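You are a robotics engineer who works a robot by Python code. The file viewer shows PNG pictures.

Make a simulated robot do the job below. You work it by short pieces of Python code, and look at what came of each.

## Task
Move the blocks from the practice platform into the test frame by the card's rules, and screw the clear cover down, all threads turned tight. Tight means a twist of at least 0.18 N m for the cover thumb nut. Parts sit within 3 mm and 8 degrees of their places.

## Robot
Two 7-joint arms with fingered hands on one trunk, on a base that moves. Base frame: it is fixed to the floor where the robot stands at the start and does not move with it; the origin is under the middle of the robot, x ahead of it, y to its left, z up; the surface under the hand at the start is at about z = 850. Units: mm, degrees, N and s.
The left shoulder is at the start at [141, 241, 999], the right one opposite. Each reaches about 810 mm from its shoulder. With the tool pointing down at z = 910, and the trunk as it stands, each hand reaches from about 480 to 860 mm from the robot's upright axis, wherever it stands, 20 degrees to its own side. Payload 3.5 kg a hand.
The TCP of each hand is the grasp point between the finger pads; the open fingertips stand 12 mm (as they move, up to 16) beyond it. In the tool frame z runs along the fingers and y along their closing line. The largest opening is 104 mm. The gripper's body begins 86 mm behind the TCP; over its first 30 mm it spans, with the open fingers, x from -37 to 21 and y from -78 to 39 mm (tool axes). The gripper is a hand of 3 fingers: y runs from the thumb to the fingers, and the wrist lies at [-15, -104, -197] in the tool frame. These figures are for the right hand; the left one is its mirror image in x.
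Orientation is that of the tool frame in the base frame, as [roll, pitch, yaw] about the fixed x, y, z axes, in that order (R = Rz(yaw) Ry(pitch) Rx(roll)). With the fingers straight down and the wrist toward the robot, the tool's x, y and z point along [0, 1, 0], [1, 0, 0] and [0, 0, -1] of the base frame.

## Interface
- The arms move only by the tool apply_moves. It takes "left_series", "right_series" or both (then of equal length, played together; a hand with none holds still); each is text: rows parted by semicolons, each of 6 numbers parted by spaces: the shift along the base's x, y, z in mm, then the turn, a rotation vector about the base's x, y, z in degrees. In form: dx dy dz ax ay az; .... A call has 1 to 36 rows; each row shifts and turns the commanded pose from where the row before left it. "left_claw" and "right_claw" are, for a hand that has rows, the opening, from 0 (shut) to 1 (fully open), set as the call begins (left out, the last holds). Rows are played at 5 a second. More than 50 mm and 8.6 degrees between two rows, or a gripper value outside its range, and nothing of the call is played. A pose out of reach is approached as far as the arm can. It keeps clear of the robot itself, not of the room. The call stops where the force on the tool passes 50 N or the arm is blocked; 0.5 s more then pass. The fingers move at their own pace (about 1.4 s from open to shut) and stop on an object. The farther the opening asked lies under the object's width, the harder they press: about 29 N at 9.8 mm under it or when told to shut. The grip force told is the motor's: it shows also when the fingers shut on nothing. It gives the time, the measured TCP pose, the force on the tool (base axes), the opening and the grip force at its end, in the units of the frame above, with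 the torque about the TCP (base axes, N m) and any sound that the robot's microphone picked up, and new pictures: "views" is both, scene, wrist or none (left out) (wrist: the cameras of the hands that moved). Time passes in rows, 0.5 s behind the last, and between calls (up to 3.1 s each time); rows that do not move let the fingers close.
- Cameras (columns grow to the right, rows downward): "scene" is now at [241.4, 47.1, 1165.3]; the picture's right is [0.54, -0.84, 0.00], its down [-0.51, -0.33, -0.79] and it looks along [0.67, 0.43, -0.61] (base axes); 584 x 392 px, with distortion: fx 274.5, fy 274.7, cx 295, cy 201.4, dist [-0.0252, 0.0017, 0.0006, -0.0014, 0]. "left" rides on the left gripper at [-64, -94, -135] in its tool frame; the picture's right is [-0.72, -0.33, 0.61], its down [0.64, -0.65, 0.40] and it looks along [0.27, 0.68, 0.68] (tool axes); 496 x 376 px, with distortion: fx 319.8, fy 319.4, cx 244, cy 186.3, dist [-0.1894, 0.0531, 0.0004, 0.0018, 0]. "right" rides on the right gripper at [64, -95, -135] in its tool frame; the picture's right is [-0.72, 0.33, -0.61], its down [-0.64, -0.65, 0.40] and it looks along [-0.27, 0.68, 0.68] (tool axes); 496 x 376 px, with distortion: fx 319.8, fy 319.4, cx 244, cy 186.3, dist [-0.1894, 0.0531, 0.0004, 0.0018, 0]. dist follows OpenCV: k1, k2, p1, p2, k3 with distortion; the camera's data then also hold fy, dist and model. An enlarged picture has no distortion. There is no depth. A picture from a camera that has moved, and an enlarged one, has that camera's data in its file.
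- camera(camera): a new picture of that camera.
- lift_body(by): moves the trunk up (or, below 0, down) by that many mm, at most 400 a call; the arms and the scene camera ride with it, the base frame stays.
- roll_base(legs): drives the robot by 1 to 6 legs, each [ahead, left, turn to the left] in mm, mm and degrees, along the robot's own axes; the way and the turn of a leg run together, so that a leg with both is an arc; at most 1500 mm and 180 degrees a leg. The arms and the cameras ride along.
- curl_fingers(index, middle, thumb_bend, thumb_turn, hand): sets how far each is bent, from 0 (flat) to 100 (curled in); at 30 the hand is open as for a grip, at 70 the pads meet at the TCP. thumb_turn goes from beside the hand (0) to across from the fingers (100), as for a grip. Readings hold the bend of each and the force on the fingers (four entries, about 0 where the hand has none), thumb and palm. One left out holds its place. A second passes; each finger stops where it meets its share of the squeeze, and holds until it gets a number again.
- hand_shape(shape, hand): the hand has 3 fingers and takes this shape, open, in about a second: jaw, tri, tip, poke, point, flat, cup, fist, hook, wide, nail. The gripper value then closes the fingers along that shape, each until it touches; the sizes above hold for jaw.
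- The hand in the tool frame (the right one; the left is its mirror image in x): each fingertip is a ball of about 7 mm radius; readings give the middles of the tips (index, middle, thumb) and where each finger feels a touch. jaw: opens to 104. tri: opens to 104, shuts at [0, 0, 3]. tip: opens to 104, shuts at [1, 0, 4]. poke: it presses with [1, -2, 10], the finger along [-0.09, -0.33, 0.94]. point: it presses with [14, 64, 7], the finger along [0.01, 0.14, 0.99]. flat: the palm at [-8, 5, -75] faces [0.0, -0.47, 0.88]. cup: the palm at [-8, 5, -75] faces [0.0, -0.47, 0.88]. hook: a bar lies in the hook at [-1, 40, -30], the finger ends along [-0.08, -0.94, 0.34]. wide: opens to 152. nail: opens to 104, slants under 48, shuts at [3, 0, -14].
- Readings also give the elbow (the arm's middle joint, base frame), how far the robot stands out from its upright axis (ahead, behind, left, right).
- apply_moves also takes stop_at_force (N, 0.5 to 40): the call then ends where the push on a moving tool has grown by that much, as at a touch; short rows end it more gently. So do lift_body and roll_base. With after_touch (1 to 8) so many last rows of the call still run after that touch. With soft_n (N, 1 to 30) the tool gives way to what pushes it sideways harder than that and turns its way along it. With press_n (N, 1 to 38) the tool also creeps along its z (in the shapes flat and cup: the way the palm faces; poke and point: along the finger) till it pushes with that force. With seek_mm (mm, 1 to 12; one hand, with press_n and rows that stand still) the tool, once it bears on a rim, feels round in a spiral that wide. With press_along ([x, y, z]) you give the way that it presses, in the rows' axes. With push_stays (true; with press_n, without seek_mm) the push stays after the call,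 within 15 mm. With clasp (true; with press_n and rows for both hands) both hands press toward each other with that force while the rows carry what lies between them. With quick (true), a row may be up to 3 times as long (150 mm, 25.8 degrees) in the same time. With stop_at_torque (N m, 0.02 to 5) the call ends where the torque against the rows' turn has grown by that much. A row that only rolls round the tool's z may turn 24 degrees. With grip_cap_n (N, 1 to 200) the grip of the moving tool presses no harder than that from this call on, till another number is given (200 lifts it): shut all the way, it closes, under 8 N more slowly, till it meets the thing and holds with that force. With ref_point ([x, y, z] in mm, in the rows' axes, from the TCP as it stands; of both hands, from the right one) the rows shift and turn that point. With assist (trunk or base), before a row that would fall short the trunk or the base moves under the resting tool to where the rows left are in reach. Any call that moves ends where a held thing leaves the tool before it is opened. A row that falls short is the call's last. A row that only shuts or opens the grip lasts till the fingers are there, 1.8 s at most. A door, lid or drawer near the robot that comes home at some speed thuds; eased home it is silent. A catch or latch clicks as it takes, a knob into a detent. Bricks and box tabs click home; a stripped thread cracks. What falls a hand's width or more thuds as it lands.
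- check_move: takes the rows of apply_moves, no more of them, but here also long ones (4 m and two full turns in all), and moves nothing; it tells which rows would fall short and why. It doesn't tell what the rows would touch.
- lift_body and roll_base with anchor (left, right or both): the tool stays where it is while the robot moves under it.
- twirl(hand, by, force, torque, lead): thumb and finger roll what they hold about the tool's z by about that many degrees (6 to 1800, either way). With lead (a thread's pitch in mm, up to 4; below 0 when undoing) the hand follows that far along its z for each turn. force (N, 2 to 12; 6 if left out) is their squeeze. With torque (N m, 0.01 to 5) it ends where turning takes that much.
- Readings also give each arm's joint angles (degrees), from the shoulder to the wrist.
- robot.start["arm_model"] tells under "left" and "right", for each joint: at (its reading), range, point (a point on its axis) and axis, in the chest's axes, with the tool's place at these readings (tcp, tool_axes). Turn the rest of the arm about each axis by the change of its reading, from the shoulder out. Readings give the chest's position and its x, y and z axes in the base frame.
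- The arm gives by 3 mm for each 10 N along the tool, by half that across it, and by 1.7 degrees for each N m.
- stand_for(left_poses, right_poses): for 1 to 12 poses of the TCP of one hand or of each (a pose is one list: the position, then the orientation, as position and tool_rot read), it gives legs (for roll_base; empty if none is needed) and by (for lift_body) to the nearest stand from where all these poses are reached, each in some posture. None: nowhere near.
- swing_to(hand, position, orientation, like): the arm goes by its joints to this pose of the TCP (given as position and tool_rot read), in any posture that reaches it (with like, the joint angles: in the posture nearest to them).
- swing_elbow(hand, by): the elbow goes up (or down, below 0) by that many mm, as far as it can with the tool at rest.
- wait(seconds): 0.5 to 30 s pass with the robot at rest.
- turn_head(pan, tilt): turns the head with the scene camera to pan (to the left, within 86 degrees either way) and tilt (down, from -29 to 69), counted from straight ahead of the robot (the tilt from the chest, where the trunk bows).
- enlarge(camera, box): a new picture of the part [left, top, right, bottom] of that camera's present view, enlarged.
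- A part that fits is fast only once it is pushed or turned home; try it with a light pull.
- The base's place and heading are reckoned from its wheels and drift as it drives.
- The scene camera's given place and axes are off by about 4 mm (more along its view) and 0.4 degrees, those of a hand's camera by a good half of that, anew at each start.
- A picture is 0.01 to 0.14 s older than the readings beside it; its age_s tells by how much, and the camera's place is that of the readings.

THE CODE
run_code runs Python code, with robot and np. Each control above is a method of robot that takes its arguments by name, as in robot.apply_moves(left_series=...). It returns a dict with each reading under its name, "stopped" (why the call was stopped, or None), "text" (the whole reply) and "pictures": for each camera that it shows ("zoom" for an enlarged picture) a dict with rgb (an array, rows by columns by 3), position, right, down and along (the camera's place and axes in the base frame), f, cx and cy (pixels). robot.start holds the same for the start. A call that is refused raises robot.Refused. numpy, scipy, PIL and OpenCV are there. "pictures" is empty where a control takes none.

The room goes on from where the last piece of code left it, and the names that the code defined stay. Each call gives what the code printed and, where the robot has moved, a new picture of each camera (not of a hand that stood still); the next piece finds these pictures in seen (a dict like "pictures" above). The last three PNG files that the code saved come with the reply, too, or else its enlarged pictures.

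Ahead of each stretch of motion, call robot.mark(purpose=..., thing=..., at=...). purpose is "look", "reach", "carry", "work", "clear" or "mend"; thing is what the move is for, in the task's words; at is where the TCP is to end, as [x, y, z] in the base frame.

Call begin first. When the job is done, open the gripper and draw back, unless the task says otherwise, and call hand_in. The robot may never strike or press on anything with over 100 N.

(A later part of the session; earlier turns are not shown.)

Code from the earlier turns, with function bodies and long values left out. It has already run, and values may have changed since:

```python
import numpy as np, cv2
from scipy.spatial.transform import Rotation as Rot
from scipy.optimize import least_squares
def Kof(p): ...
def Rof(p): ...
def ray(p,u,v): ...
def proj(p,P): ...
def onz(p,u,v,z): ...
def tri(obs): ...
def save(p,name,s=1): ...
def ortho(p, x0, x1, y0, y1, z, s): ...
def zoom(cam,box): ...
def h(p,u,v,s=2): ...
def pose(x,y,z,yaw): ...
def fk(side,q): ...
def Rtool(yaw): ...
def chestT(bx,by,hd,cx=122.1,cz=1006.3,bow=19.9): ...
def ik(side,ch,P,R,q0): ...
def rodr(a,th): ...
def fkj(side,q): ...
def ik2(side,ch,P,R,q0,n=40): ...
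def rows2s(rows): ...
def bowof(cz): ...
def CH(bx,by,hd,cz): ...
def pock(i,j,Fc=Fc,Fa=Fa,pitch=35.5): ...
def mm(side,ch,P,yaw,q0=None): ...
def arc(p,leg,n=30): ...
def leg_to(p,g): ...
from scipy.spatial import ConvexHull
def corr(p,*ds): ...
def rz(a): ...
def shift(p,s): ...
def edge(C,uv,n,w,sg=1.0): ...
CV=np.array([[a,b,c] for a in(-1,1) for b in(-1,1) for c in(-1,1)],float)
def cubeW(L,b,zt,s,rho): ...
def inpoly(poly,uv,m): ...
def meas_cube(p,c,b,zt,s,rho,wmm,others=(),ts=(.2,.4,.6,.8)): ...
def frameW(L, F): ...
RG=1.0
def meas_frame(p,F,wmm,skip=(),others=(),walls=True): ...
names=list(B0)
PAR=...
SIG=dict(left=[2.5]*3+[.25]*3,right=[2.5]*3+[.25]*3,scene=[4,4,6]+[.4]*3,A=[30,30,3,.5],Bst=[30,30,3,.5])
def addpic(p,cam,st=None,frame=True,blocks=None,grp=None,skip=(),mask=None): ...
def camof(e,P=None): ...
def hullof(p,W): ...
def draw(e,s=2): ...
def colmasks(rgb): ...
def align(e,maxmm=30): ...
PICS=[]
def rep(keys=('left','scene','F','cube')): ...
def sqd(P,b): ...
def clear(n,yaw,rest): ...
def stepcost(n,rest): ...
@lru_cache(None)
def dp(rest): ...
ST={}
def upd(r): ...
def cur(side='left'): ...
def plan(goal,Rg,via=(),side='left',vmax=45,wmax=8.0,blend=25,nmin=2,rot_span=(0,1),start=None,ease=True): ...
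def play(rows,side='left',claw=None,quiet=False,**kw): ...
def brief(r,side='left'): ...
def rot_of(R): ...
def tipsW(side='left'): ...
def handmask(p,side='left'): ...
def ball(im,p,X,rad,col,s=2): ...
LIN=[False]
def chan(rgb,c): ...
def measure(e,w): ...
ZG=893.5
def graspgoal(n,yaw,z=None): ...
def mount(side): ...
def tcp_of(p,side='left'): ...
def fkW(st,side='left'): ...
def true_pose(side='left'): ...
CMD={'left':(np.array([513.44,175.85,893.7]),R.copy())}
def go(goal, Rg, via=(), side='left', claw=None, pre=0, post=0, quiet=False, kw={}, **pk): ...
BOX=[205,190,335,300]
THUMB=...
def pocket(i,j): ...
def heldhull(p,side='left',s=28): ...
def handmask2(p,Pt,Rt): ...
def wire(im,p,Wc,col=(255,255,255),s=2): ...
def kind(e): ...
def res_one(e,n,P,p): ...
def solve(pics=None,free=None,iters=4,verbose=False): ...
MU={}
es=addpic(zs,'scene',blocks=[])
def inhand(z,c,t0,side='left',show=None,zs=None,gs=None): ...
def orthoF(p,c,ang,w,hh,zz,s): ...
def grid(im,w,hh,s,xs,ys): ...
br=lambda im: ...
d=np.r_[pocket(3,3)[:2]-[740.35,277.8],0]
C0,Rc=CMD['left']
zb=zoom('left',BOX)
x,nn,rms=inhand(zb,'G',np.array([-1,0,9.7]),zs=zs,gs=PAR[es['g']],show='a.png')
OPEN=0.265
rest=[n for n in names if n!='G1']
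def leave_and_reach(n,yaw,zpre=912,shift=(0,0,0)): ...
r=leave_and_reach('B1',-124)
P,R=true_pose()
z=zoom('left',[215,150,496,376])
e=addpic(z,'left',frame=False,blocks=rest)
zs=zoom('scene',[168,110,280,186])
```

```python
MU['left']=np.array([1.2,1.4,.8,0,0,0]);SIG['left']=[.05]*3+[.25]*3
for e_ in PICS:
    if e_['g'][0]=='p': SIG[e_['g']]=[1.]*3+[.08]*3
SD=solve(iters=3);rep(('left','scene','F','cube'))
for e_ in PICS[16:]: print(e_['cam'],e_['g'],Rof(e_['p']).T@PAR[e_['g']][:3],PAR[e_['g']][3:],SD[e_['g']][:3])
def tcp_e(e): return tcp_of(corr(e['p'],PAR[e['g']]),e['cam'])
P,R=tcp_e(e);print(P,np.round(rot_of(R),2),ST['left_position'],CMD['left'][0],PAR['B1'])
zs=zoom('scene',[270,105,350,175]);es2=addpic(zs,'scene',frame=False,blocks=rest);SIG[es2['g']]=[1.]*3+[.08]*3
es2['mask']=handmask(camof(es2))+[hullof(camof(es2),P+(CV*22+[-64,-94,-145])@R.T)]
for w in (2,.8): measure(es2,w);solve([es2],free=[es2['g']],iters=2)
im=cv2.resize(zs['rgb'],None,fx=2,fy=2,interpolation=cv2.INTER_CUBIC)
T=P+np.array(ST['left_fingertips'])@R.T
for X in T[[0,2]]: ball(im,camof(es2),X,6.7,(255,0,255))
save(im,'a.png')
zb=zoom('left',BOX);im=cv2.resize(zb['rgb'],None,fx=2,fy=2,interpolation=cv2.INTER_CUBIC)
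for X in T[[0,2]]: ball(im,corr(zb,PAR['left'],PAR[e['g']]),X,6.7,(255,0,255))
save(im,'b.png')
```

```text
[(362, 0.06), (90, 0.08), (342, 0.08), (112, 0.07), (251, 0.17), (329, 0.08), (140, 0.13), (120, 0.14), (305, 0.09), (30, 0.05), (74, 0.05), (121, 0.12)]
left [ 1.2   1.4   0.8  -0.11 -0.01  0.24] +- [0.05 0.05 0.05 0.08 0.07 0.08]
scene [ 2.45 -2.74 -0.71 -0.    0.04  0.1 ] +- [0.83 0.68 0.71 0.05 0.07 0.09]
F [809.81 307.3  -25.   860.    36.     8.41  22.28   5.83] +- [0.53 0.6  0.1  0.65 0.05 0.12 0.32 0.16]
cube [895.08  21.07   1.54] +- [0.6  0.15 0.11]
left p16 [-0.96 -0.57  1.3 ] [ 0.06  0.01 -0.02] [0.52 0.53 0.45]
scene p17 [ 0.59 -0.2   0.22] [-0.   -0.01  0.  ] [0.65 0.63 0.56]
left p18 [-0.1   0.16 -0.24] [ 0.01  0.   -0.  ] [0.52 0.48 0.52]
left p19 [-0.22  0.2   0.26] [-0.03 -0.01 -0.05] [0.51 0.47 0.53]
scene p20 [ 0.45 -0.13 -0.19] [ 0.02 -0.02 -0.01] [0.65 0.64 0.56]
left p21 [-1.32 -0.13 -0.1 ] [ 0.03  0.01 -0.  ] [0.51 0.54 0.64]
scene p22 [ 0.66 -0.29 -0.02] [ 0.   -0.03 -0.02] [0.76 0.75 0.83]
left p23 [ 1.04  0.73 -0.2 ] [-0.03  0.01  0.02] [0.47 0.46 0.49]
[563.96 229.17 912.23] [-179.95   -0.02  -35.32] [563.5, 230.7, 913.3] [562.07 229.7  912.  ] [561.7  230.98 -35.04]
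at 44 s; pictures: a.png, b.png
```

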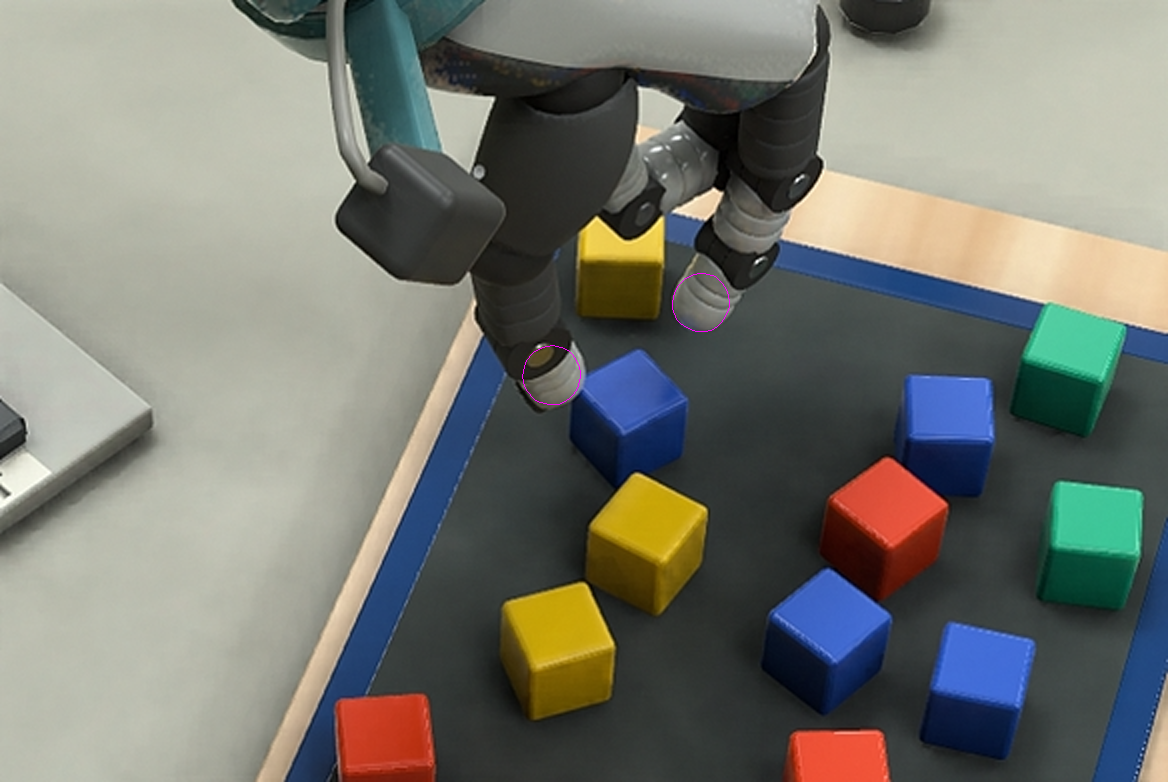

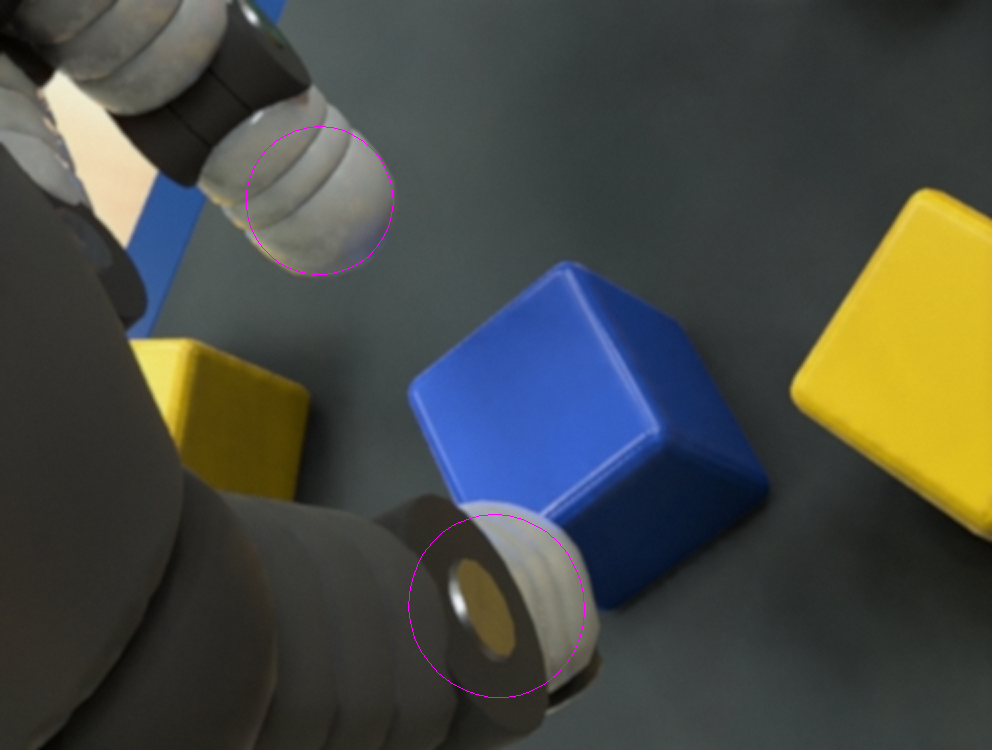

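```python
def ztop(n,P=None):
    P=P or PAR; return P['F'][3]+P['cube'][1] if n.endswith('@') else P['cube'][0]
def measure(e,wmm):
    LIN[0]=kind(e)==2
    p=camof(e);_,s,rho=PAR['cube'];e['M']={};ex=list(e['mask'] or [])
    front=[n for n in e['blocks'] if (np.r_[PAR[n][:2],880]-p['position'])@p['along']>70]
    hs={n:hullof(p,cubeW(CV,PAR[n],ztop(n),s,rho)) for n in front}
    dist={n:np.linalg.norm(PAR[n][:2]-p['position'][:2]) for n in front}
    for n in front:
        oth=[hs[k] for k in hs if k!=n and np.linalg.norm(PAR[k][:2]-PAR[n][:2])<70]
        m=meas_cube(p,n[0],PAR[n],ztop(n),s,rho,wmm,oth+ex)
        if m is None: continue
        if n.endswith('@'): ok=m[0][:,2]>-.1; m=tuple(a[ok] for a in m)
        if len(m[0])>=5: e['M'][n]=m
    if e['frame']:
        occ=[hullof(p,cubeW(CV,np.r_[pocket(i,j)[:2],PAR['F'][2]],PAR['F'][3]+22,23,0)) for i,j in e['skip']]
        m=meas_frame(p,PAR['F'],wmm,e['skip'],occ+ex)
        if m is not None and len(m[0])>=6: e['M']['F']=m
    LIN[0]=False
def res_one(e,n,P,p):
    L,N,M=e['M'][n];kd=kind(e)
    if n=='F': W=frameW(L,P['F']); rr=-RG*L[:,6]; b=np.where(L[:,6]>0,P['bias'][6+kd],P['bias'][3+kd])
    else: W=cubeW(L,P[n],ztop(n,P),*P['cube'][1:]); rr=P['cube'][2]; b=P['bias'][kd]
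    k=p['f']/((W-p['position'])@p['along'])
    return (((proj(p,W)-M)*N).sum(1)+rr*k+b)/k
def draw(e,s=2):
    p=camof(e);im=cv2.resize(e['p']['rgb'],None,fx=s,fy=s,interpolation=cv2.INTER_CUBIC)
    for n in e['blocks']:
        if (np.r_[PAR[n][:2],880]-p['position'])@p['along']>70: cv2.polylines(im,[((hullof(p,cubeW(CV,PAR[n],ztop(n),PAR['cube'][1],0))+.5)*s-.5).round().astype(np.int32)],True,(255,255,255),1)
    if e['frame']:
        for i in range(4):
            for j in range(4):
                if (i,j) in e['skip']: continue
                Wc=pocket(i,j)+np.array([[a*12.8,b*12.8,6] for a,b in((1,1),(1,-1),(-1,-1),(-1,1))])@rz(PAR['F'][2]).T
                cv2.polylines(im,[((proj(p,Wc)+.5)*s-.5).round().astype(np.int32)],True,(255,0,255),1)
    for n,(L,N,M) in e['M'].items():
        for u,v in M: cv2.circle(im,(int(round((u+.5)*s-.5)),int(round((v+.5)*s-.5))),2,(0,255,255),-1)
    return im
placed={}
def setplaced(n,ij):
    k=n+'@';PAR[k]=np.r_[pocket(*ij)[:2],PAR['F'][2]];MU[k]=PAR[k].copy();SIG[k]=[.6,.6,2];placed[ij]=k
setplaced('G1',(3,3))
def locate(where,show=None):
    z=zoom('left',[215,80,496,376] if where=='plat' else [110,110,460,376])
    e=addpic(z,'left',frame=where!='plat',blocks=rest if where=='plat' else list(placed.values()),skip=list(placed))
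    SIG[e['g']]=[1.2]*3+[.08]*3; P,R=tcp_of(z); p=camof(e)
    e['mask']=handmask2(p,P,R)+[hullof(p,P+np.vstack([CV*17+[0,-40,-62],CV*10+[0,-30,-20]])@R.T)]
    for w in (2.5,1,.7):
        measure(e,w)
        if e['M']: sd=solve([e],free=[e['g']],iters=2)[e['g']]
    if show: save(draw(e,1 if show is True else 2),'loc.png')
    if not e['M']: print('  locate: no features'); return P,R,e
    P,R=tcp_e(e); print('  located',P,np.round(rot_of(R),1),'corr',Rof(z).T@PAR[e['g']][:3],'sd',sd[:3],e['n'],round(e['rms'],2),'true-cmd',P-CMD['left'][0])
    return P,R,e
def scene_look(show=None,hand=None,box=(168,110,280,186)):
    z=zoom('scene',box); e=addpic(z,'scene',blocks=list(placed.values()),skip=list(placed));SIG[e['g']]=[1.]*3+[.08]*3
    p=camof(e)
    if hand is not None:
        P,R=hand; e['mask']=handmask2(p,P,R)+[hullof(p,P+(CV*22+[-64,-94,-145])@R.T),hullof(p,P+np.vstack([CV*35+[0,10,-90],CV*50+[15,-104,-197]])@R.T)]
    for w in (2,.8):
        measure(e,w)
        if e['M']: solve([e],free=[e['g']]+list(placed.values()),iters=2)
    if show: save(draw(e),show)
    return e
_src=None
def inhand2(c,t0,sg,e,es=None,show=None,x0=None):
    z=corr(zoom('left',BOX),PAR[e['g']]);P,R=tcp_of(z);x0=np.r_[t0,0,0,0.] if x0 is None else x0.copy();x=x0.copy();s,rho=PAR['cube'][1:]
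    W=lambda L,x: P+((L*(s/2-rho))@Rot.from_rotvec(x[3:],degrees=True).as_matrix().T+x[:3])@R.T
    views=[(corr(z,PAR['left']),[THUMB],PAR['bias'][1],1.)]
    if es is not None:
        ps_=camof(es); t=np.array(ST['left_fingertips'])
        sph=np.array([[np.cos(a)*np.cos(b),np.sin(a)*np.cos(b),np.sin(b)] for a in np.arange(0,6.28,.5) for b in np.arange(-1.5,1.6,.5)])
        mk=[hullof(ps_,P+np.vstack([t[2]+sph*8,t[2]+[0,-12,-25]+sph*11])@R.T),hullof(ps_,P+np.vstack([t[2]+[0,-12,-25]+sph*11,[0,-40,-70]+sph*18])@R.T),hullof(ps_,P+(CV*18+[-64,-94,-145])@R.T)]
        views.append((ps_,mk,PAR['bias'][0],.25))
    Cs=[chan(v[0]['rgb'],c) for v in views]
    for wmm in (3,1.5,.8,.6):
        MS=[]
        for (p,mks,b,wt),C in zip(views,Cs):
            uv=proj(p,W(CV,x));hv=ConvexHull(uv).vertices;L=[];N=[]
            for i,j in zip(hv,np.roll(hv,-1)):
                d=uv[j]-uv[i];n=np.array([d[1],-d[0]])/np.linalg.norm(d)
                for t in np.linspace(.1,.9,10): L.append(CV[i]*(1-t)+CV[j]*t);N.append(n)
            L=np.array(L);N=np.array(N);kk=p['f']/((W(L,x)-p['position'])@p['along']);u0=proj(p,W(L,x))+N*(rho*kk)[:,None]
            m,g,ok,pr=edge(C,u0,N,max(2.5,wmm*kk.mean()),max(1,.25*kk.mean()));ins=pr[:,:4].mean(1);out=pr[:,-4:].mean(1)
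            ok&=(ins>12)&(out<ins*.5)&(out>-25)&(g>1.2)
            for mk in mks: ok&=~inpoly(mk,u0,3)&~inpoly(mk,m,3)
            MS.append((p,L[ok],N[ok],m[ok],kk[ok],b,wt))
        fs=lambda x:[((((proj(p,W(L,x))-m)*N).sum(1)+b)/kk+rho,wt) for p,L,N,m,kk,b,wt in MS if len(L)]
        x=least_squares(lambda x:np.r_[np.concatenate([np.arcsinh(r/.3)*.5*wt for r,wt in fs(x)]),(x-x0)/np.array(sg)],x).x
    if show:
        ims=[]
        for p,L,N,m,kk,b,wt in MS:
            im=cv2.resize(p['rgb'],None,fx=2,fy=2,interpolation=cv2.INTER_CUBIC);wire(im,p,W(CV*(s/2)/(s/2-rho),x))
            for u,v in m: cv2.circle(im,(int(round(u*2+.5)),int(round(v*2+.5))),2,(0,255,255),-1)
            c0=(proj(p,W(np.zeros((1,3)),x))[0]*2).astype(int);im=np.pad(im,((300,300),(300,300),(0,0)));ims.append(im[c0[1]+50:c0[1]+550,c0[0]+50:c0[0]+550])
        save(np.concatenate(ims,1),show)
    print('  in hand',x,[len(a[1]) for a in MS],[round(float(np.median(np.abs(r))),2) for r,_ in fs(x)])
    return x
CN=dict(R='red',G='green',B='blue',Y='yellow')
ERRF=np.array([.5,-1.2,1.2])
def grip_and_carry(n,ij,yawF=None):
    global held
    r=play([[0]*6],claw=0,grip_cap_n=8,quiet=True); tp=np.array(r['left_fingertips'])
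    print('  grip',r['left_gripper_width'],r['left_finger forces'],tp[[0,2]].tolist(),r['left_force'])
    assert 13<r['left_gripper_width']<22 and r['stopped'] is None
    rest.remove(n)
    P,R,e=locate('plat')
    tb=R.T@(np.r_[PAR[n][:2],PAR['cube'][0]-PAR['cube'][1]/2]-P); print('  block before grip in tool',tb)
    t0=np.array([tb[0],(tp[0,1]+tp[2,1])/2,tb[2]])
    x=inhand2(n[0],t0,[1.5,1.5,.3,1.5,1.5,3],e,show='a.png')
    Rf=Rtool((PAR['F'][2]-90 if yawF is None else yawF)+x[5])
    goal=pocket(*ij)+[0,0,10.5+6+6]-Rf@x[:3]-ERRF
    robot.mark(purpose='carry',thing=CN[n[0]]+' block to its pocket',at=(goal+ERRF-[0,0,11]).round(1).tolist())
    P0=CMD['left'][0]
    r=go(goal,Rf,via=[np.r_[P0[:2],942],np.r_[goal[:2],942]],blend=28,vmax=42,rot_span=(.1,.9))
    held=dict(n=n,ij=ij,x=x,tz=tb[2]); return r
def hover_measure():
    P,R,e=locate('frame',show=2); es=scene_look(hand=(P,R))
    x0=held['x'].copy();x0[2]=held['tz']
    x=inhand2(held['n'][0],None,[1.5,1.5,.3,1.5,1.5,3],e,es,show='b.png',x0=x0)
    Rb=R@Rot.from_rotvec(x[3:],degrees=True).as_matrix()
    Bc=P+R@x[:3]; bot=Bc+Rb[:,2]*10.5; d=pocket(*held['ij'])-bot
    dy=(PAR['F'][2]-np.degrees(np.arctan2(Rb[1,1],Rb[0,1]))+45)%90-45
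    print('  to go',d,'yaw',round(dy,1),'tilt',round(np.degrees(np.arccos(-Rb[2,2])),1))
    held.update(d=d,dy=dy,P=P,err=P-CMD['left'][0]); return d,dy
g,Rg=graspgoal('B1',-125); d=g-P; print(d)
r=go(CMD['left'][0]+d,Rg,via=[CMD['left'][0]+[d[0],d[1],-6]],vmax=10,blend=3)
r=grip_and_carry('B1',(2,3)); hover_measure()
```

```text
[ -2.15   1.37 -18.73]
time 44.7 | position [560.2, 231.8, 894.7] | tool_rot [-179.9, 0.0, -35.3] | force [0.0, 0.8, -0.4] | gripper_width 26.6 | finger_force 0.0
   >> left joints allow a turn about the tool's z of: [50.0, -110.0]
  grip 13.2 [7.9, 0.1, 0.1, 0.0, 8.0, 0.0] [[-1.1, 14.4, 6.0], [0.6, -16.5, 2.7]] [0.0, -0.1, 0.2]
  located [560.93 230.59 893.02] [-180.    -0.   -35.3] corr [ 0.43 -0.1   0.05] sd [0.21 0.21 0.15] 180 0.2 true-cmd [ 1.01 -0.48 -0.24]
  block before grip in tool [ 0.4  -0.76  8.48]
  in hand [-0.07 -0.81  8.54 -0.28  0.45  0.88] [38] [0.08]
time 48.5 | position [770.4, 265.7, 891.7] | tool_rot [179.7, 0.1, -24.3] | force [0.0, -0.6, 0.0] | gripper_width 14.7 | finger_force 8.2
   >> left joints allow a turn about the tool's z of: [50.0, 0.0]
  located [770.62 265.05 891.37] [179.7   0.1 -24.3] corr [-0.31  0.79  1.12] sd [0.28 0.26 0.34] 50 0.16 true-cmd [ 0.7  -1.34  1.52]
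  in hand [ 0.34 -1.23  8.59 -0.4   0.62  0.44] [37, 43] [0.08, 0.38]
  to go [ -0.75   0.12 -12.28] yaw -0.2 tilt 0.9
at 49 s; pictures: scene, left, a.png, loc.png, b.png
```

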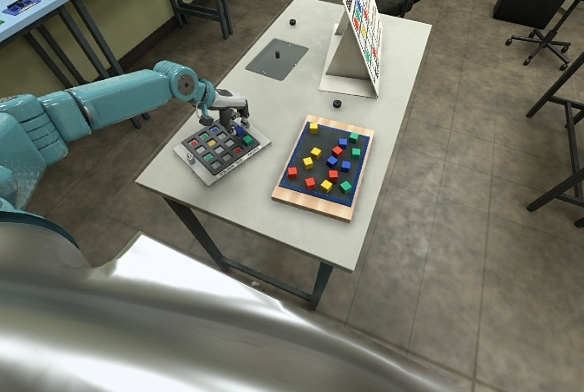

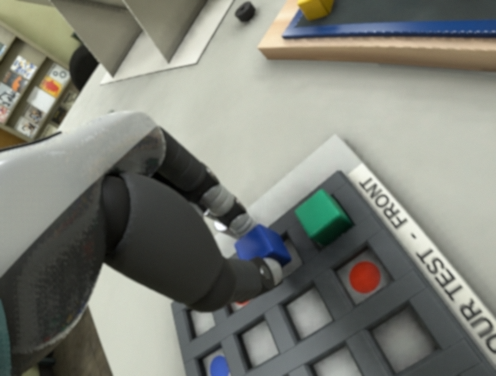

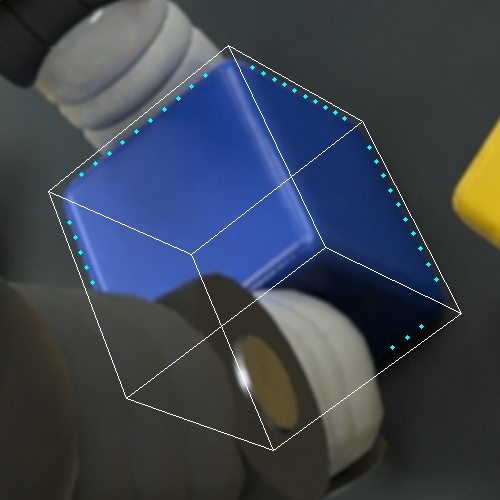

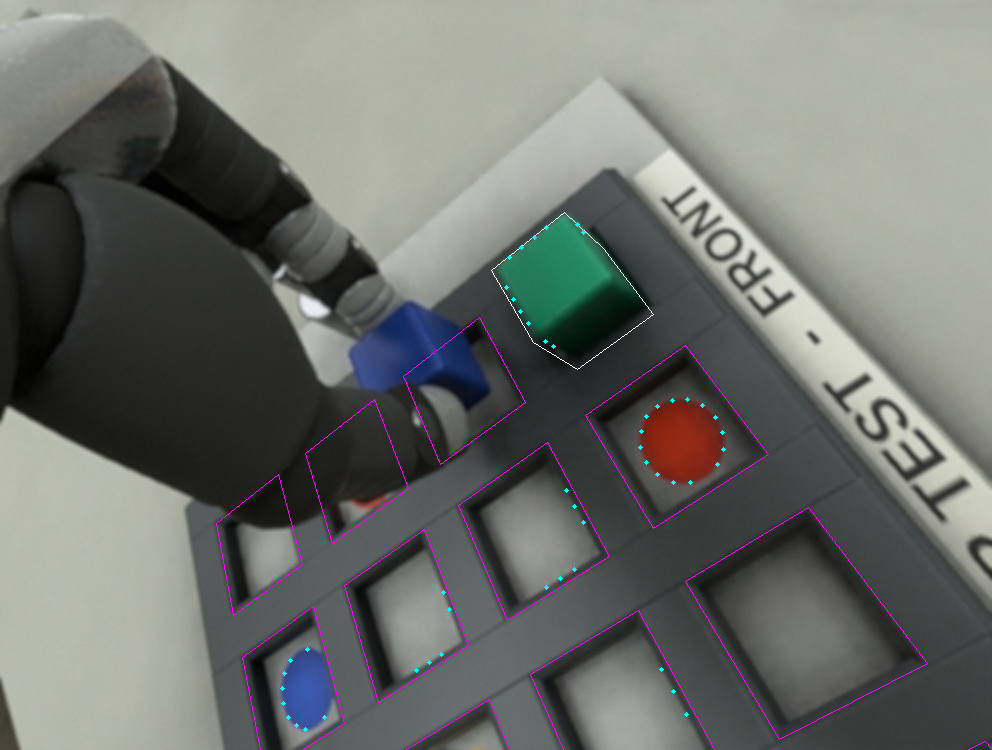

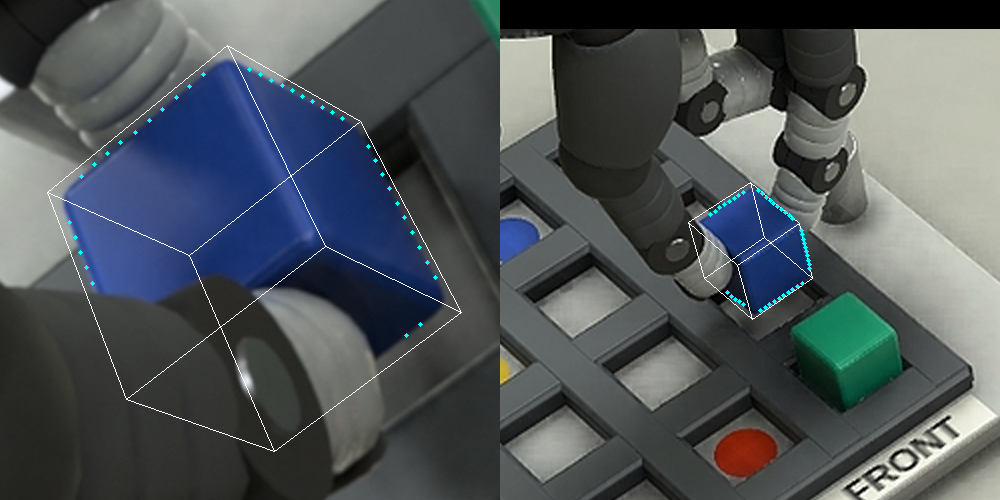

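```python
print(ST['left_joint angles'],ST['left_elbow'])
def brief(r,side='left'):
    keys=['time',side+'_position',side+'_tool_rot',side+'_force',side+'_gripper_width']
    print(' | '.join('%s %s'%(k.replace(side+'_',''),r[k]) for k in keys))
    known=('time','left_','right_','trunk travel','robot x','stands out','chest ','head pan','stops so far','left joints allow','right joints allow')
    ex=[l for l in r['text'].split('\n') if not l.startswith(known)]
    if ex: print('   >>',' / '.join(ex))
def insert(gap=1.2):
    global ERRF
    d=held['d'];C0,Rc=CMD['left'];Pg=true_pose()[0]
    assert np.abs(d[:2]).max()<4 and 9<-d[2]<17 and abs(held['dy'])<6
    Rn=rz(held['dy'])@Rc;goal=C0+d+[0,0,gap]
    r=go(goal,Rn,via=[C0+[d[0],d[1],-3]],blend=1.5,vmax=5,rot_span=(0,.4),kw=dict(stop_at_force=6))
    mv=true_pose()[0]-Pg; left=d-mv; print('  moved',mv,'left to floor',left)
    if r['stopped']: CMD['left']=(np.r_[goal[:2],C0[2]+mv[2]],Rn)
    ERRF=.5*ERRF+.5*held['err']
    ok=bool(-left[2]<3.2)
    if ok: setplaced(held['n'],held['ij'])
    return ok
ERRP=np.array([1.0,-.6,0.])
def fetch(n,yaw,shift=(0,0,0)):
    C0,Rc=CMD['left']; g,Rg=graspgoal(n,yaw,893.3); g=g+Rg@[0,.5,0]-ERRP
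    robot.mark(purpose='clear',thing=CN[held['n'][0]]+' block in its pocket',at=(C0+[0,0,25]).round(1).tolist())
    r=play([list(shift)+[0,0,0]],claw=OPEN,quiet=True); C0=C0+shift; CMD['left']=(C0,Rc); print('  opened',r['left_gripper_width'],r['left_finger forces'],r['left_force'])
    robot.mark(purpose='reach',thing=CN[n[0]]+' block',at=(g+ERRP).round(1).tolist())
    return go(g+[0,0,19],Rg,via=[np.r_[C0[:2],938],np.r_[g[:2],938]],blend=26,vmax=42,rot_span=(.1,.9))
def descend(n,yaw):
    P,R,e=locate('plat'); g,Rg=graspgoal(n,yaw,893.3); g=g+Rg@[0,.5,0]; d=g-P; C0=CMD['left'][0]; assert np.abs(d[:2]).max()<5
    return go(C0+d,Rg,via=[C0+[d[0],d[1],-6]],vmax=11,blend=3)
if insert():
    r=fetch('Y1',-72); r=descend('Y1',-72); print(r['left_joint angles'])
    r=grip_and_carry('Y1',(0,3)); hover_measure()
```

```text
[45.3, 57.1, -57.3, 73.6, 77.7, -37.3, -13.3] [871.5, 615.5, 1176.6]
time 49.7 | position [770.1, 265.8, 879.8] | tool_rot [179.8, 0.1, -24.7] | force [-0.9, -0.5, 0.1] | gripper_width 14.7
  moved [  0.04   0.19 -11.08] left to floor [-0.78 -0.07 -1.19]
  opened 28.0 [0.0, 0.0, 0.0, 0.1, 0.0, 0.0] [-0.8, 0.5, 0.4]
time 53.2 | position [578.5, 182.2, 913.0] | tool_rot [179.9, -0.3, 18.1] | force [-0.2, 0.2, 0.4] | gripper_width 28.3
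  located [578.78 181.04 912.65] [179.8  -0.3  18.1] corr [-0.22 -0.08 -0.25] sd [0.28 0.25 0.27] 65 0.24 true-cmd [-1.34 -1.31  0.35]
time 54.3 | position [581.8, 183.8, 893.2] | tool_rot [179.9, -0.3, 18.0] | force [0.4, 0.5, -1.1] | gripper_width 28.3
[55.8, 20.1, -59.8, 60.3, 19.5, -64.8, 63.5]
  grip 16.7 [7.0, 0.0, 0.0, 0.1, 7.1, 0.1] [[0.5, 15.9, 4.0], [-0.3, -15.1, 3.7]] [-0.4, -0.3, -0.3]
  located [582.62 181.91 893.4 ] [179.9  -0.4  18. ] corr [ 0.25 -0.45  0.07] sd [0.25 0.22 0.24] 58 0.21 true-cmd [ 0.16 -1.15  0.46]
  block before grip in tool [-1.89 -1.13  8.85]
  in hand [-1.56  1.7   8.87 -0.16  0.62 -0.19] [33] [0.09]
time 58.3 | position [837.8, 238.2, 891.3] | tool_rot [179.8, 0.0, -25.4] | force [-0.3, 0.2, 0.6] | gripper_width 18.0
  located [838.09 237.25 890.43] [179.9   0.1 -25.5] corr [-0.43  0.46 -0.19] sd [0.25 0.25 0.22] 85 0.13 true-cmd [ 0.62 -0.42  0.41]
  in hand [-1.81  1.51  8.91 -0.31  0.58  0.92] [41, 45] [0.08, 0.08]
  to go [  0.09  -1.01 -11.03] yaw 1.5 tilt 0.7
at 58 s; pictures: scene, left, a.png, loc.png, b.png
```

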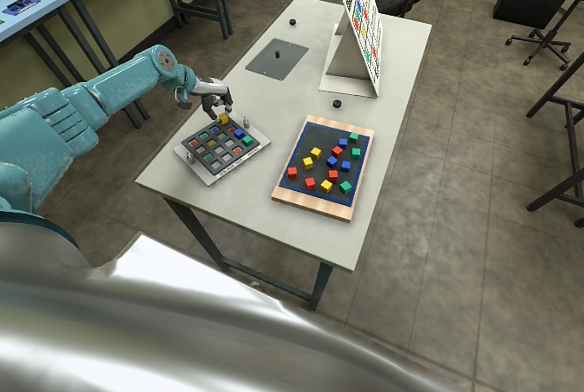

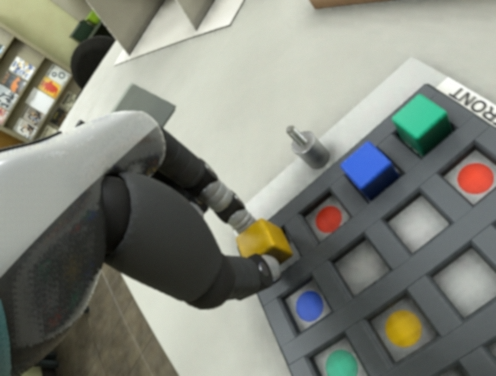

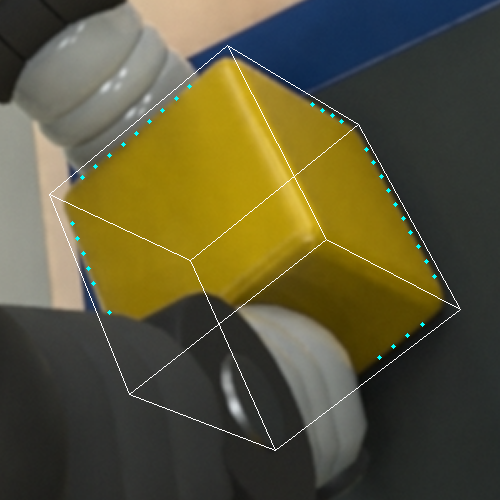

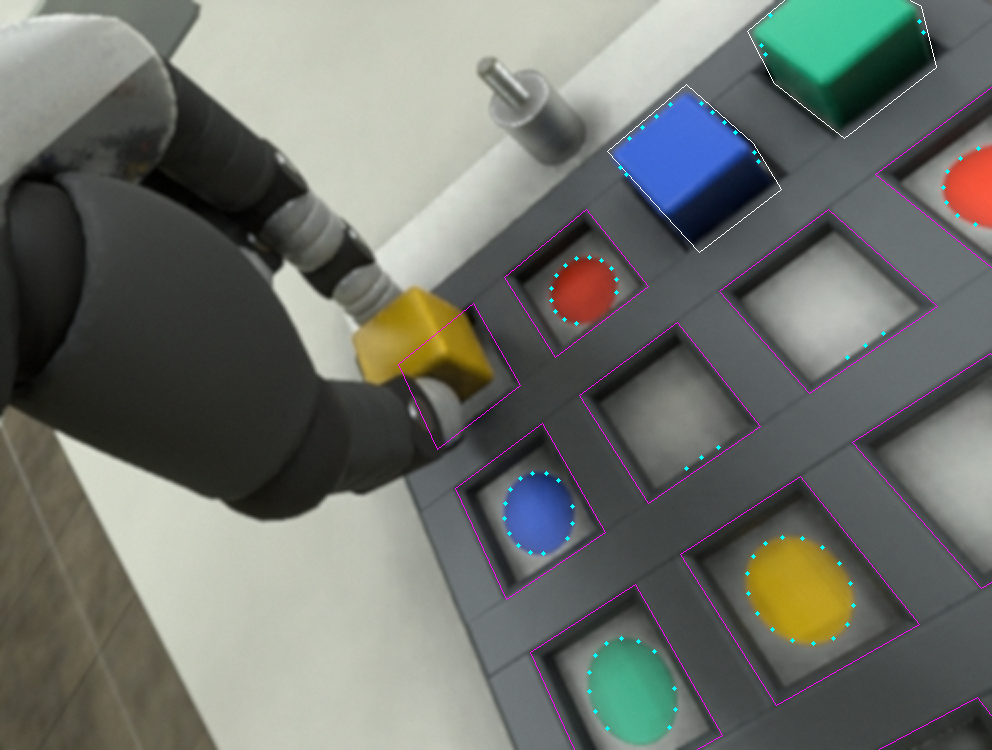

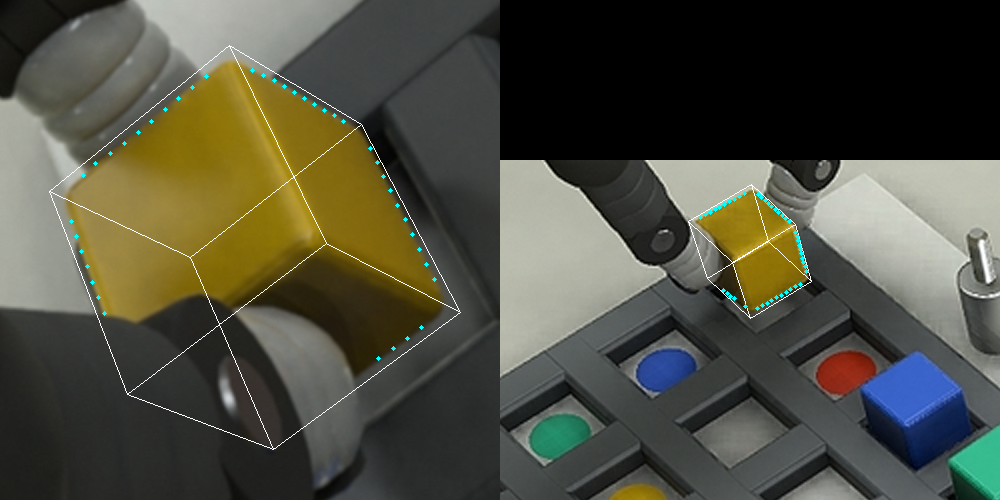

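```python
ERRP=np.array([.4,-.9,.2])
def fetch(n,yaw,shift=(0,0,0),op=None):
    C0,Rc=CMD['left']; g,Rg=graspgoal(n,yaw,893.3); g=g+Rg@[0,.3,0]-ERRP
    robot.mark(purpose='clear',thing=CN[held['n'][0]]+' block in its pocket',at=(C0+[0,0,25]).round(1).tolist())
    r=play([list(shift)+[0,0,0]],claw=op or OPEN,quiet=True); C0=C0+shift; CMD['left']=(C0,Rc); print('  opened',r['left_gripper_width'],r['left_finger forces'],r['left_force'])
    robot.mark(purpose='reach',thing=CN[n[0]]+' block',at=(g+ERRP).round(1).tolist())
    rows=plan(g+[0,0,16],Rg,via=[np.r_[C0[:2],938],np.r_[g[:2],938]],start=CMD['left'],blend=24,vmax=42,rot_span=(.12,.9))
    rows=np.vstack([rows,[[0,0,-7,0,0,0],[0,0,-6,0,0,0],[0,0,-3,0,0,0]]])
    r=play(rows); CMD['left']=(g,Rg); assert r['stopped'] is None
    assert max(r['left_finger forces'])<1.5 and abs(r['left_force'][2])<3.5
    return r
if insert():
    r=fetch('R2',-154); print(r['left_joint angles'])
    r=grip_and_carry('R2',(1,3)); hover_measure()
```

```text
time 59.4 | position [837.9, 236.6, 881.8] | tool_rot [179.9, 0.0, -24.3] | force [-0.4, 0.0, -0.2] | gripper_width 18.0
  moved [ 0.7   0.   -9.97] left to floor [-0.61 -1.01 -1.05]
  opened 26.5 [0.0, 0.1, 0.0, 0.0, 0.0, 0.0] [-0.5, -0.9, -0.7]
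time 64.2 | position [578.1, 345.6, 894.1] | tool_rot [179.9, -0.1, -64.3] | force [-0.3, -0.4, -0.4] | gripper_width 26.7
[44.9, 48.6, -60.9, 92.4, 77.4, -47.8, -30.6]
  grip 19.1 [6.8, 0.0, 0.0, 0.1, 6.8, 0.1] [[-0.3, 14.8, 4.2], [-0.4, -16.8, 3.8]] [-0.4, -0.2, -0.2]
  located [579.47 345.68 893.29] [179.8  -0.1 -64.4] corr [-0.33 -0.34 -0.24] sd [0.29 0.28 0.52] 75 0.22 true-cmd [ 0.51 -0.44  0.19]
  block before grip in tool [-0.   -0.33  8.75]
  in hand [-0.16 -0.11  8.75 -0.19  0.16  0.35] [39] [0.04]
time 68.0 | position [802.1, 250.4, 890.8] | tool_rot [179.6, 0.2, -24.7] | force [-0.4, 0.6, 0.1] | gripper_width 19.1
  located [803.08 250.42 890.63] [179.7   0.1 -24.8] corr [-0.18  1.14  0.16] sd [0.25 0.24 0.21] 71 0.08 true-cmd [ 0.29 -1.02  0.26]
  in hand [-0.14 -0.07  8.79 -0.2   0.19  0.37] [33, 37] [0.04, 0.27]
  to go [  0.4    0.34 -11.34] yaw 0.1 tilt 0.5
at 68 s; pictures: scene, left, a.png, loc.png, b.png
```

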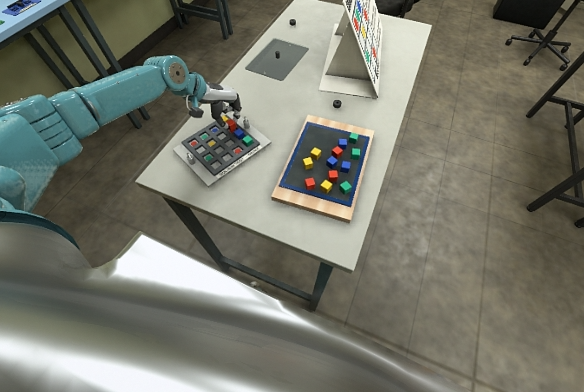

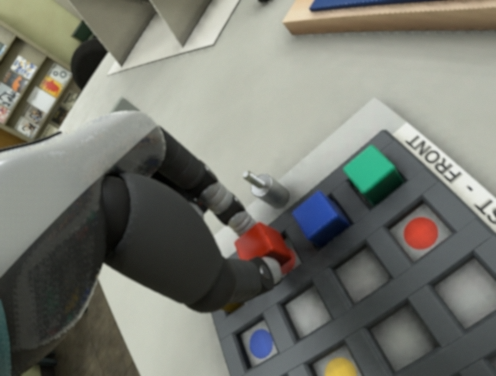

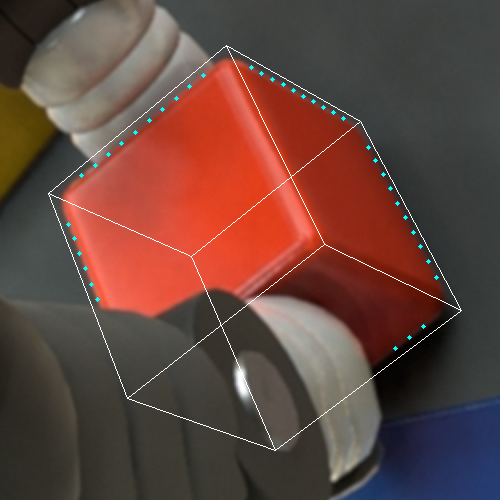

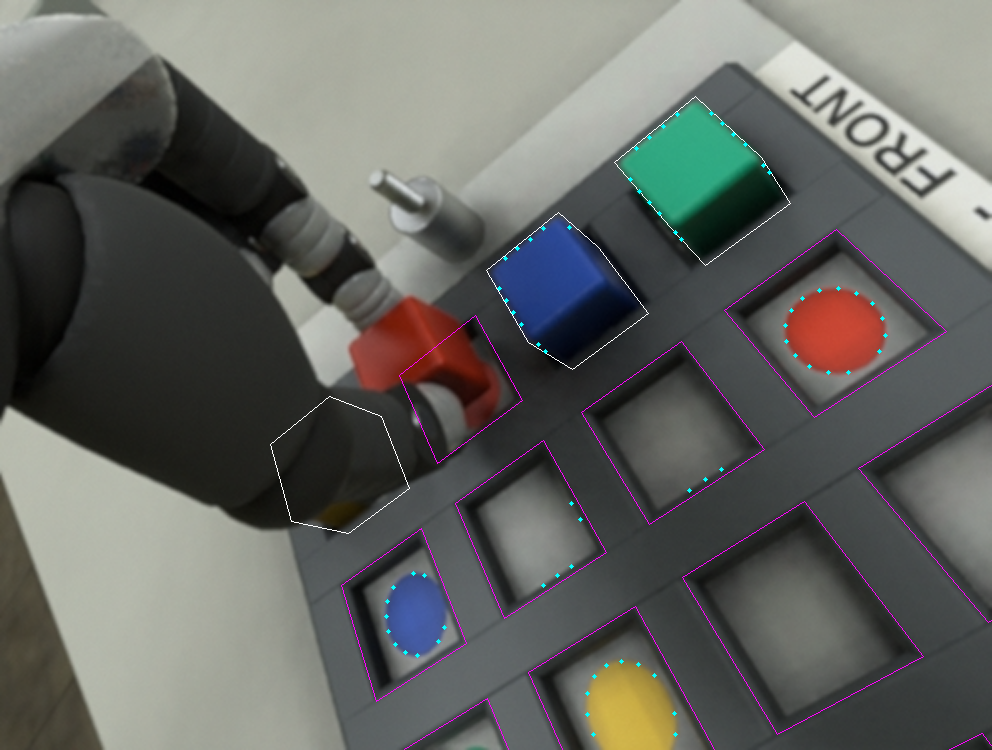

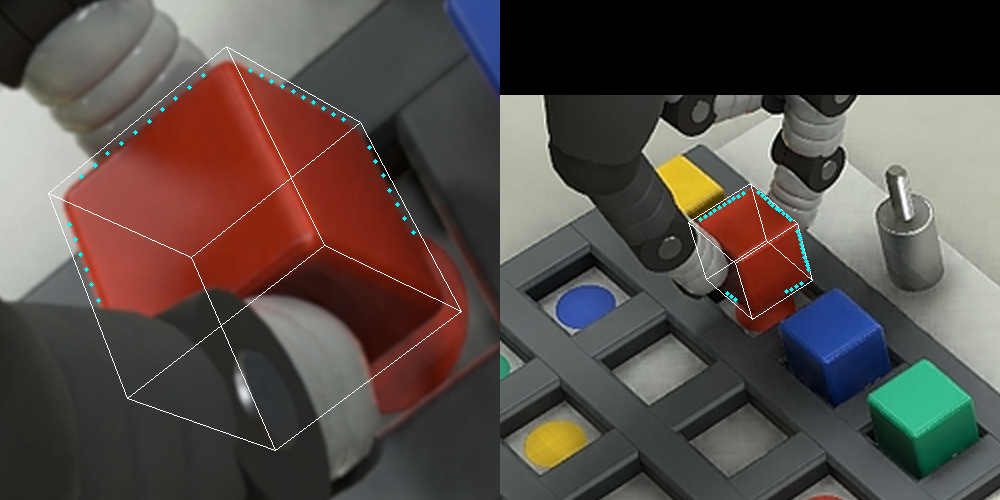

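```python
if insert():
    r=fetch('G3',-78); print(r['left_joint angles'])
    r=grip_and_carry('G3',(1,2)); hover_measure(); print(ST['left_bend'],ST['left_fingertips'])
    zs=zoom('scene',[190,105,260,165]); save(zs,'c.png',2)
```

```text
time 69.2 | position [803.0, 250.9, 881.8] | tool_rot [179.6, 0.1, -24.7] | force [0.0, -0.8, -0.4] | gripper_width 19.1
  moved [ 1.66  0.69 -9.66] left to floor [-1.26 -0.35 -1.68]
  opened 27.5 [0.1, 0.0, 0.0, 0.0, 0.1, 0.0] [-0.1, 1.1, -0.5]
time 74.3 | position [446.2, 230.5, 894.0] | tool_rot [179.7, 0.2, 12.2] | force [-0.3, -0.1, 0.5] | gripper_width 28.2
[53.7, 7.9, -62.8, 64.6, 11.7, -72.9, 69.5]
  grip 19.7 [7.0, 0.0, 0.0, 0.0, 7.0, 0.1] [[-1.3, 14.8, 4.5], [-0.2, -15.8, 2.3]] [-0.2, 0.1, -0.2]
  located [447.67 230.07 892.98] [179.8   0.1  12.2] corr [-0.84  0.08 -0.5 ] sd [0.34 0.66 1.03] 7 0.06 true-cmd [-0.17  0.42 -0.12]
  block before grip in tool [-0.07  0.78  8.45]
  in hand [ 0.14 -0.25  8.47  0.03  0.72  0.75] [36] [0.1]
time 78.6 | position [817.9, 283.9, 890.4] | tool_rot [179.9, 0.2, -24.4] | force [-0.1, 0.1, 1.0] | gripper_width 20.3
  located [818.2  284.51 891.15] [179.8   0.2 -24.4] corr [-0.58  1.48  0.96] sd [0.25 0.25 0.18] 91 0.11 true-cmd [0.37 0.37 0.75]
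  in hand [-0.23 -0.05  8.53  0.15  1.26  1.57] [34, 43] [0.09, 0.65]
  to go [  0.37  -1.18 -12.12] yaw 1.0 tilt 1.1
[63.0, 100.0, 63.0, 100.0] [[-1.0, 15.2, 4.0], [8.3, -2.1, -58.2], [-0.1, -15.4, 2.4]]
at 79 s; pictures: scene, left, loc.png, b.png, c.png
```

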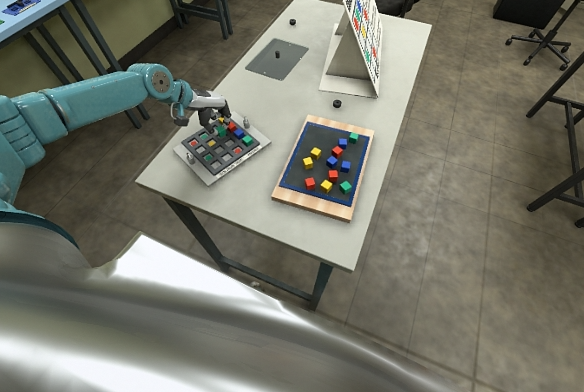

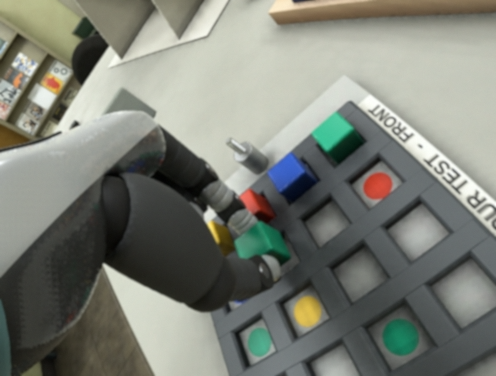

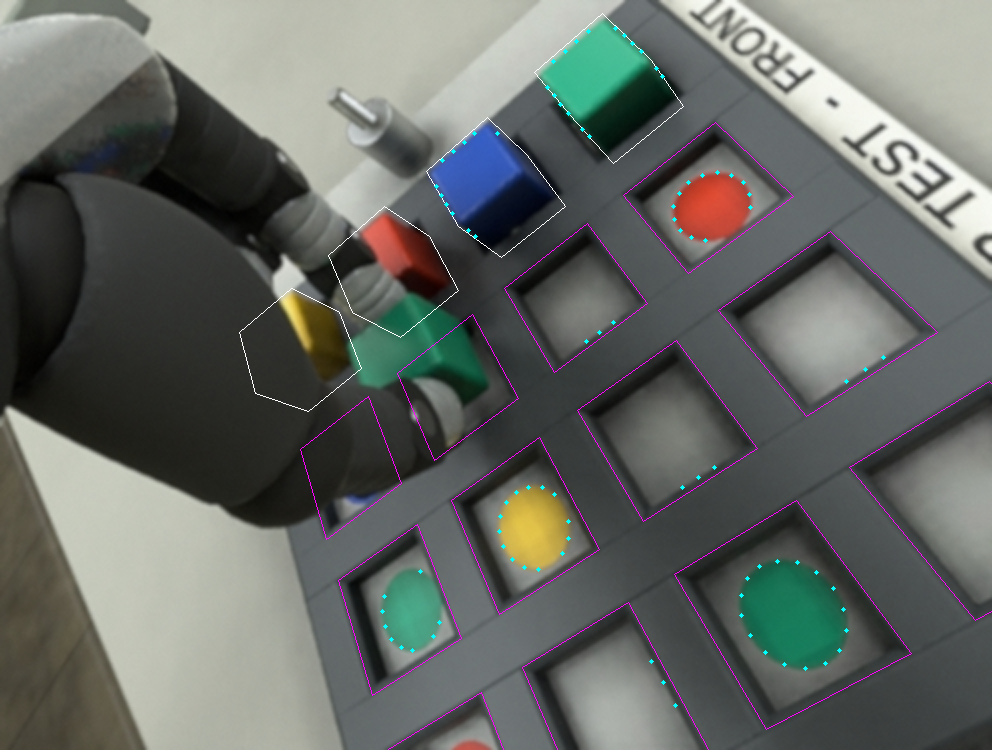

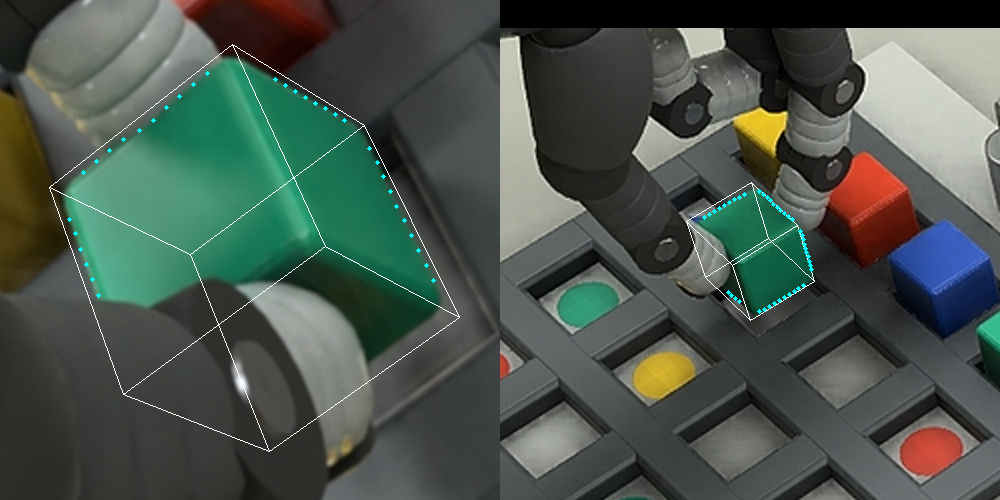

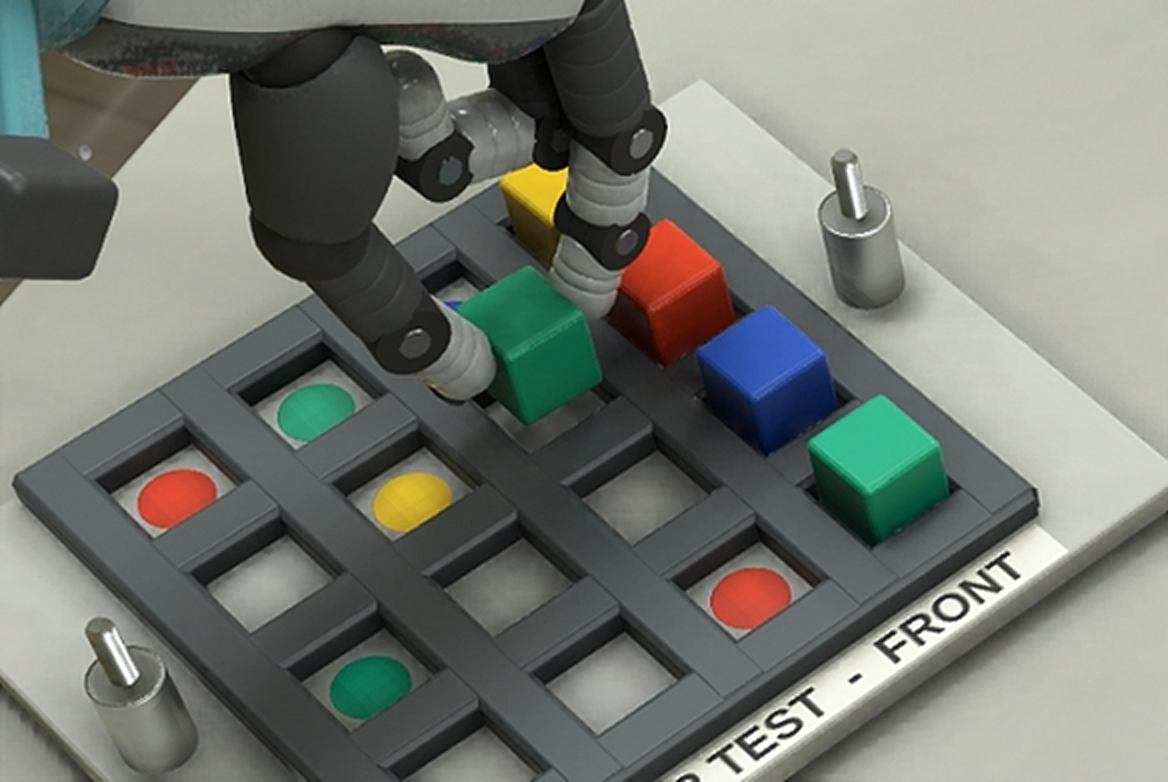

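```python
held['d']=held['d']+[-.6,-.2,0]
ok=insert(gap=1.8); print(ok,ST['left_finger forces'],ST['left_bend'],ST['left_fingertips'])
zs=zoom('scene',[195,110,255,160]); save(zs,'a.png',2)
if ok:
    robot.mark(purpose='clear',thing='green block in its pocket',at=(CMD['left'][0]+[0,0,25]).round(1).tolist())
    r=upd(robot.curl_fingers(thumb_bend=ST['left_bend'][2]-6,hand='left')); brief(r); print(r['left_finger forces'],r['left_bend'],r['left_fingertips'])
    zs=zoom('scene',[195,110,255,160]); save(zs,'b.png',2); save(zoom('left',BOX),'c.png',2)
```

```text
time 80.1 | position [819.2, 283.4, 884.2] | tool_rot [179.9, 0.2, -23.6] | force [0.5, 1.4, 0.9] | gripper_width 18.3
   >> stopped in row 4 (left hand): the force on the tool changed by as much as was asked; the commanded pose now lies on the row's line, as far along as the tool got
  moved [-0.08 -1.33 -6.64] left to floor [-0.15 -0.05 -5.49]
False [5.5, 0.0, 0.0, 0.0, 7.5, 0.0] [64.0, 100.0, 63.0, 100.0] [[-0.1, 15.1, 3.1], [8.0, -2.2, -59.1], [-1.4, -16.8, 3.8]]
at 80 s; pictures: scene, left, a.png
```

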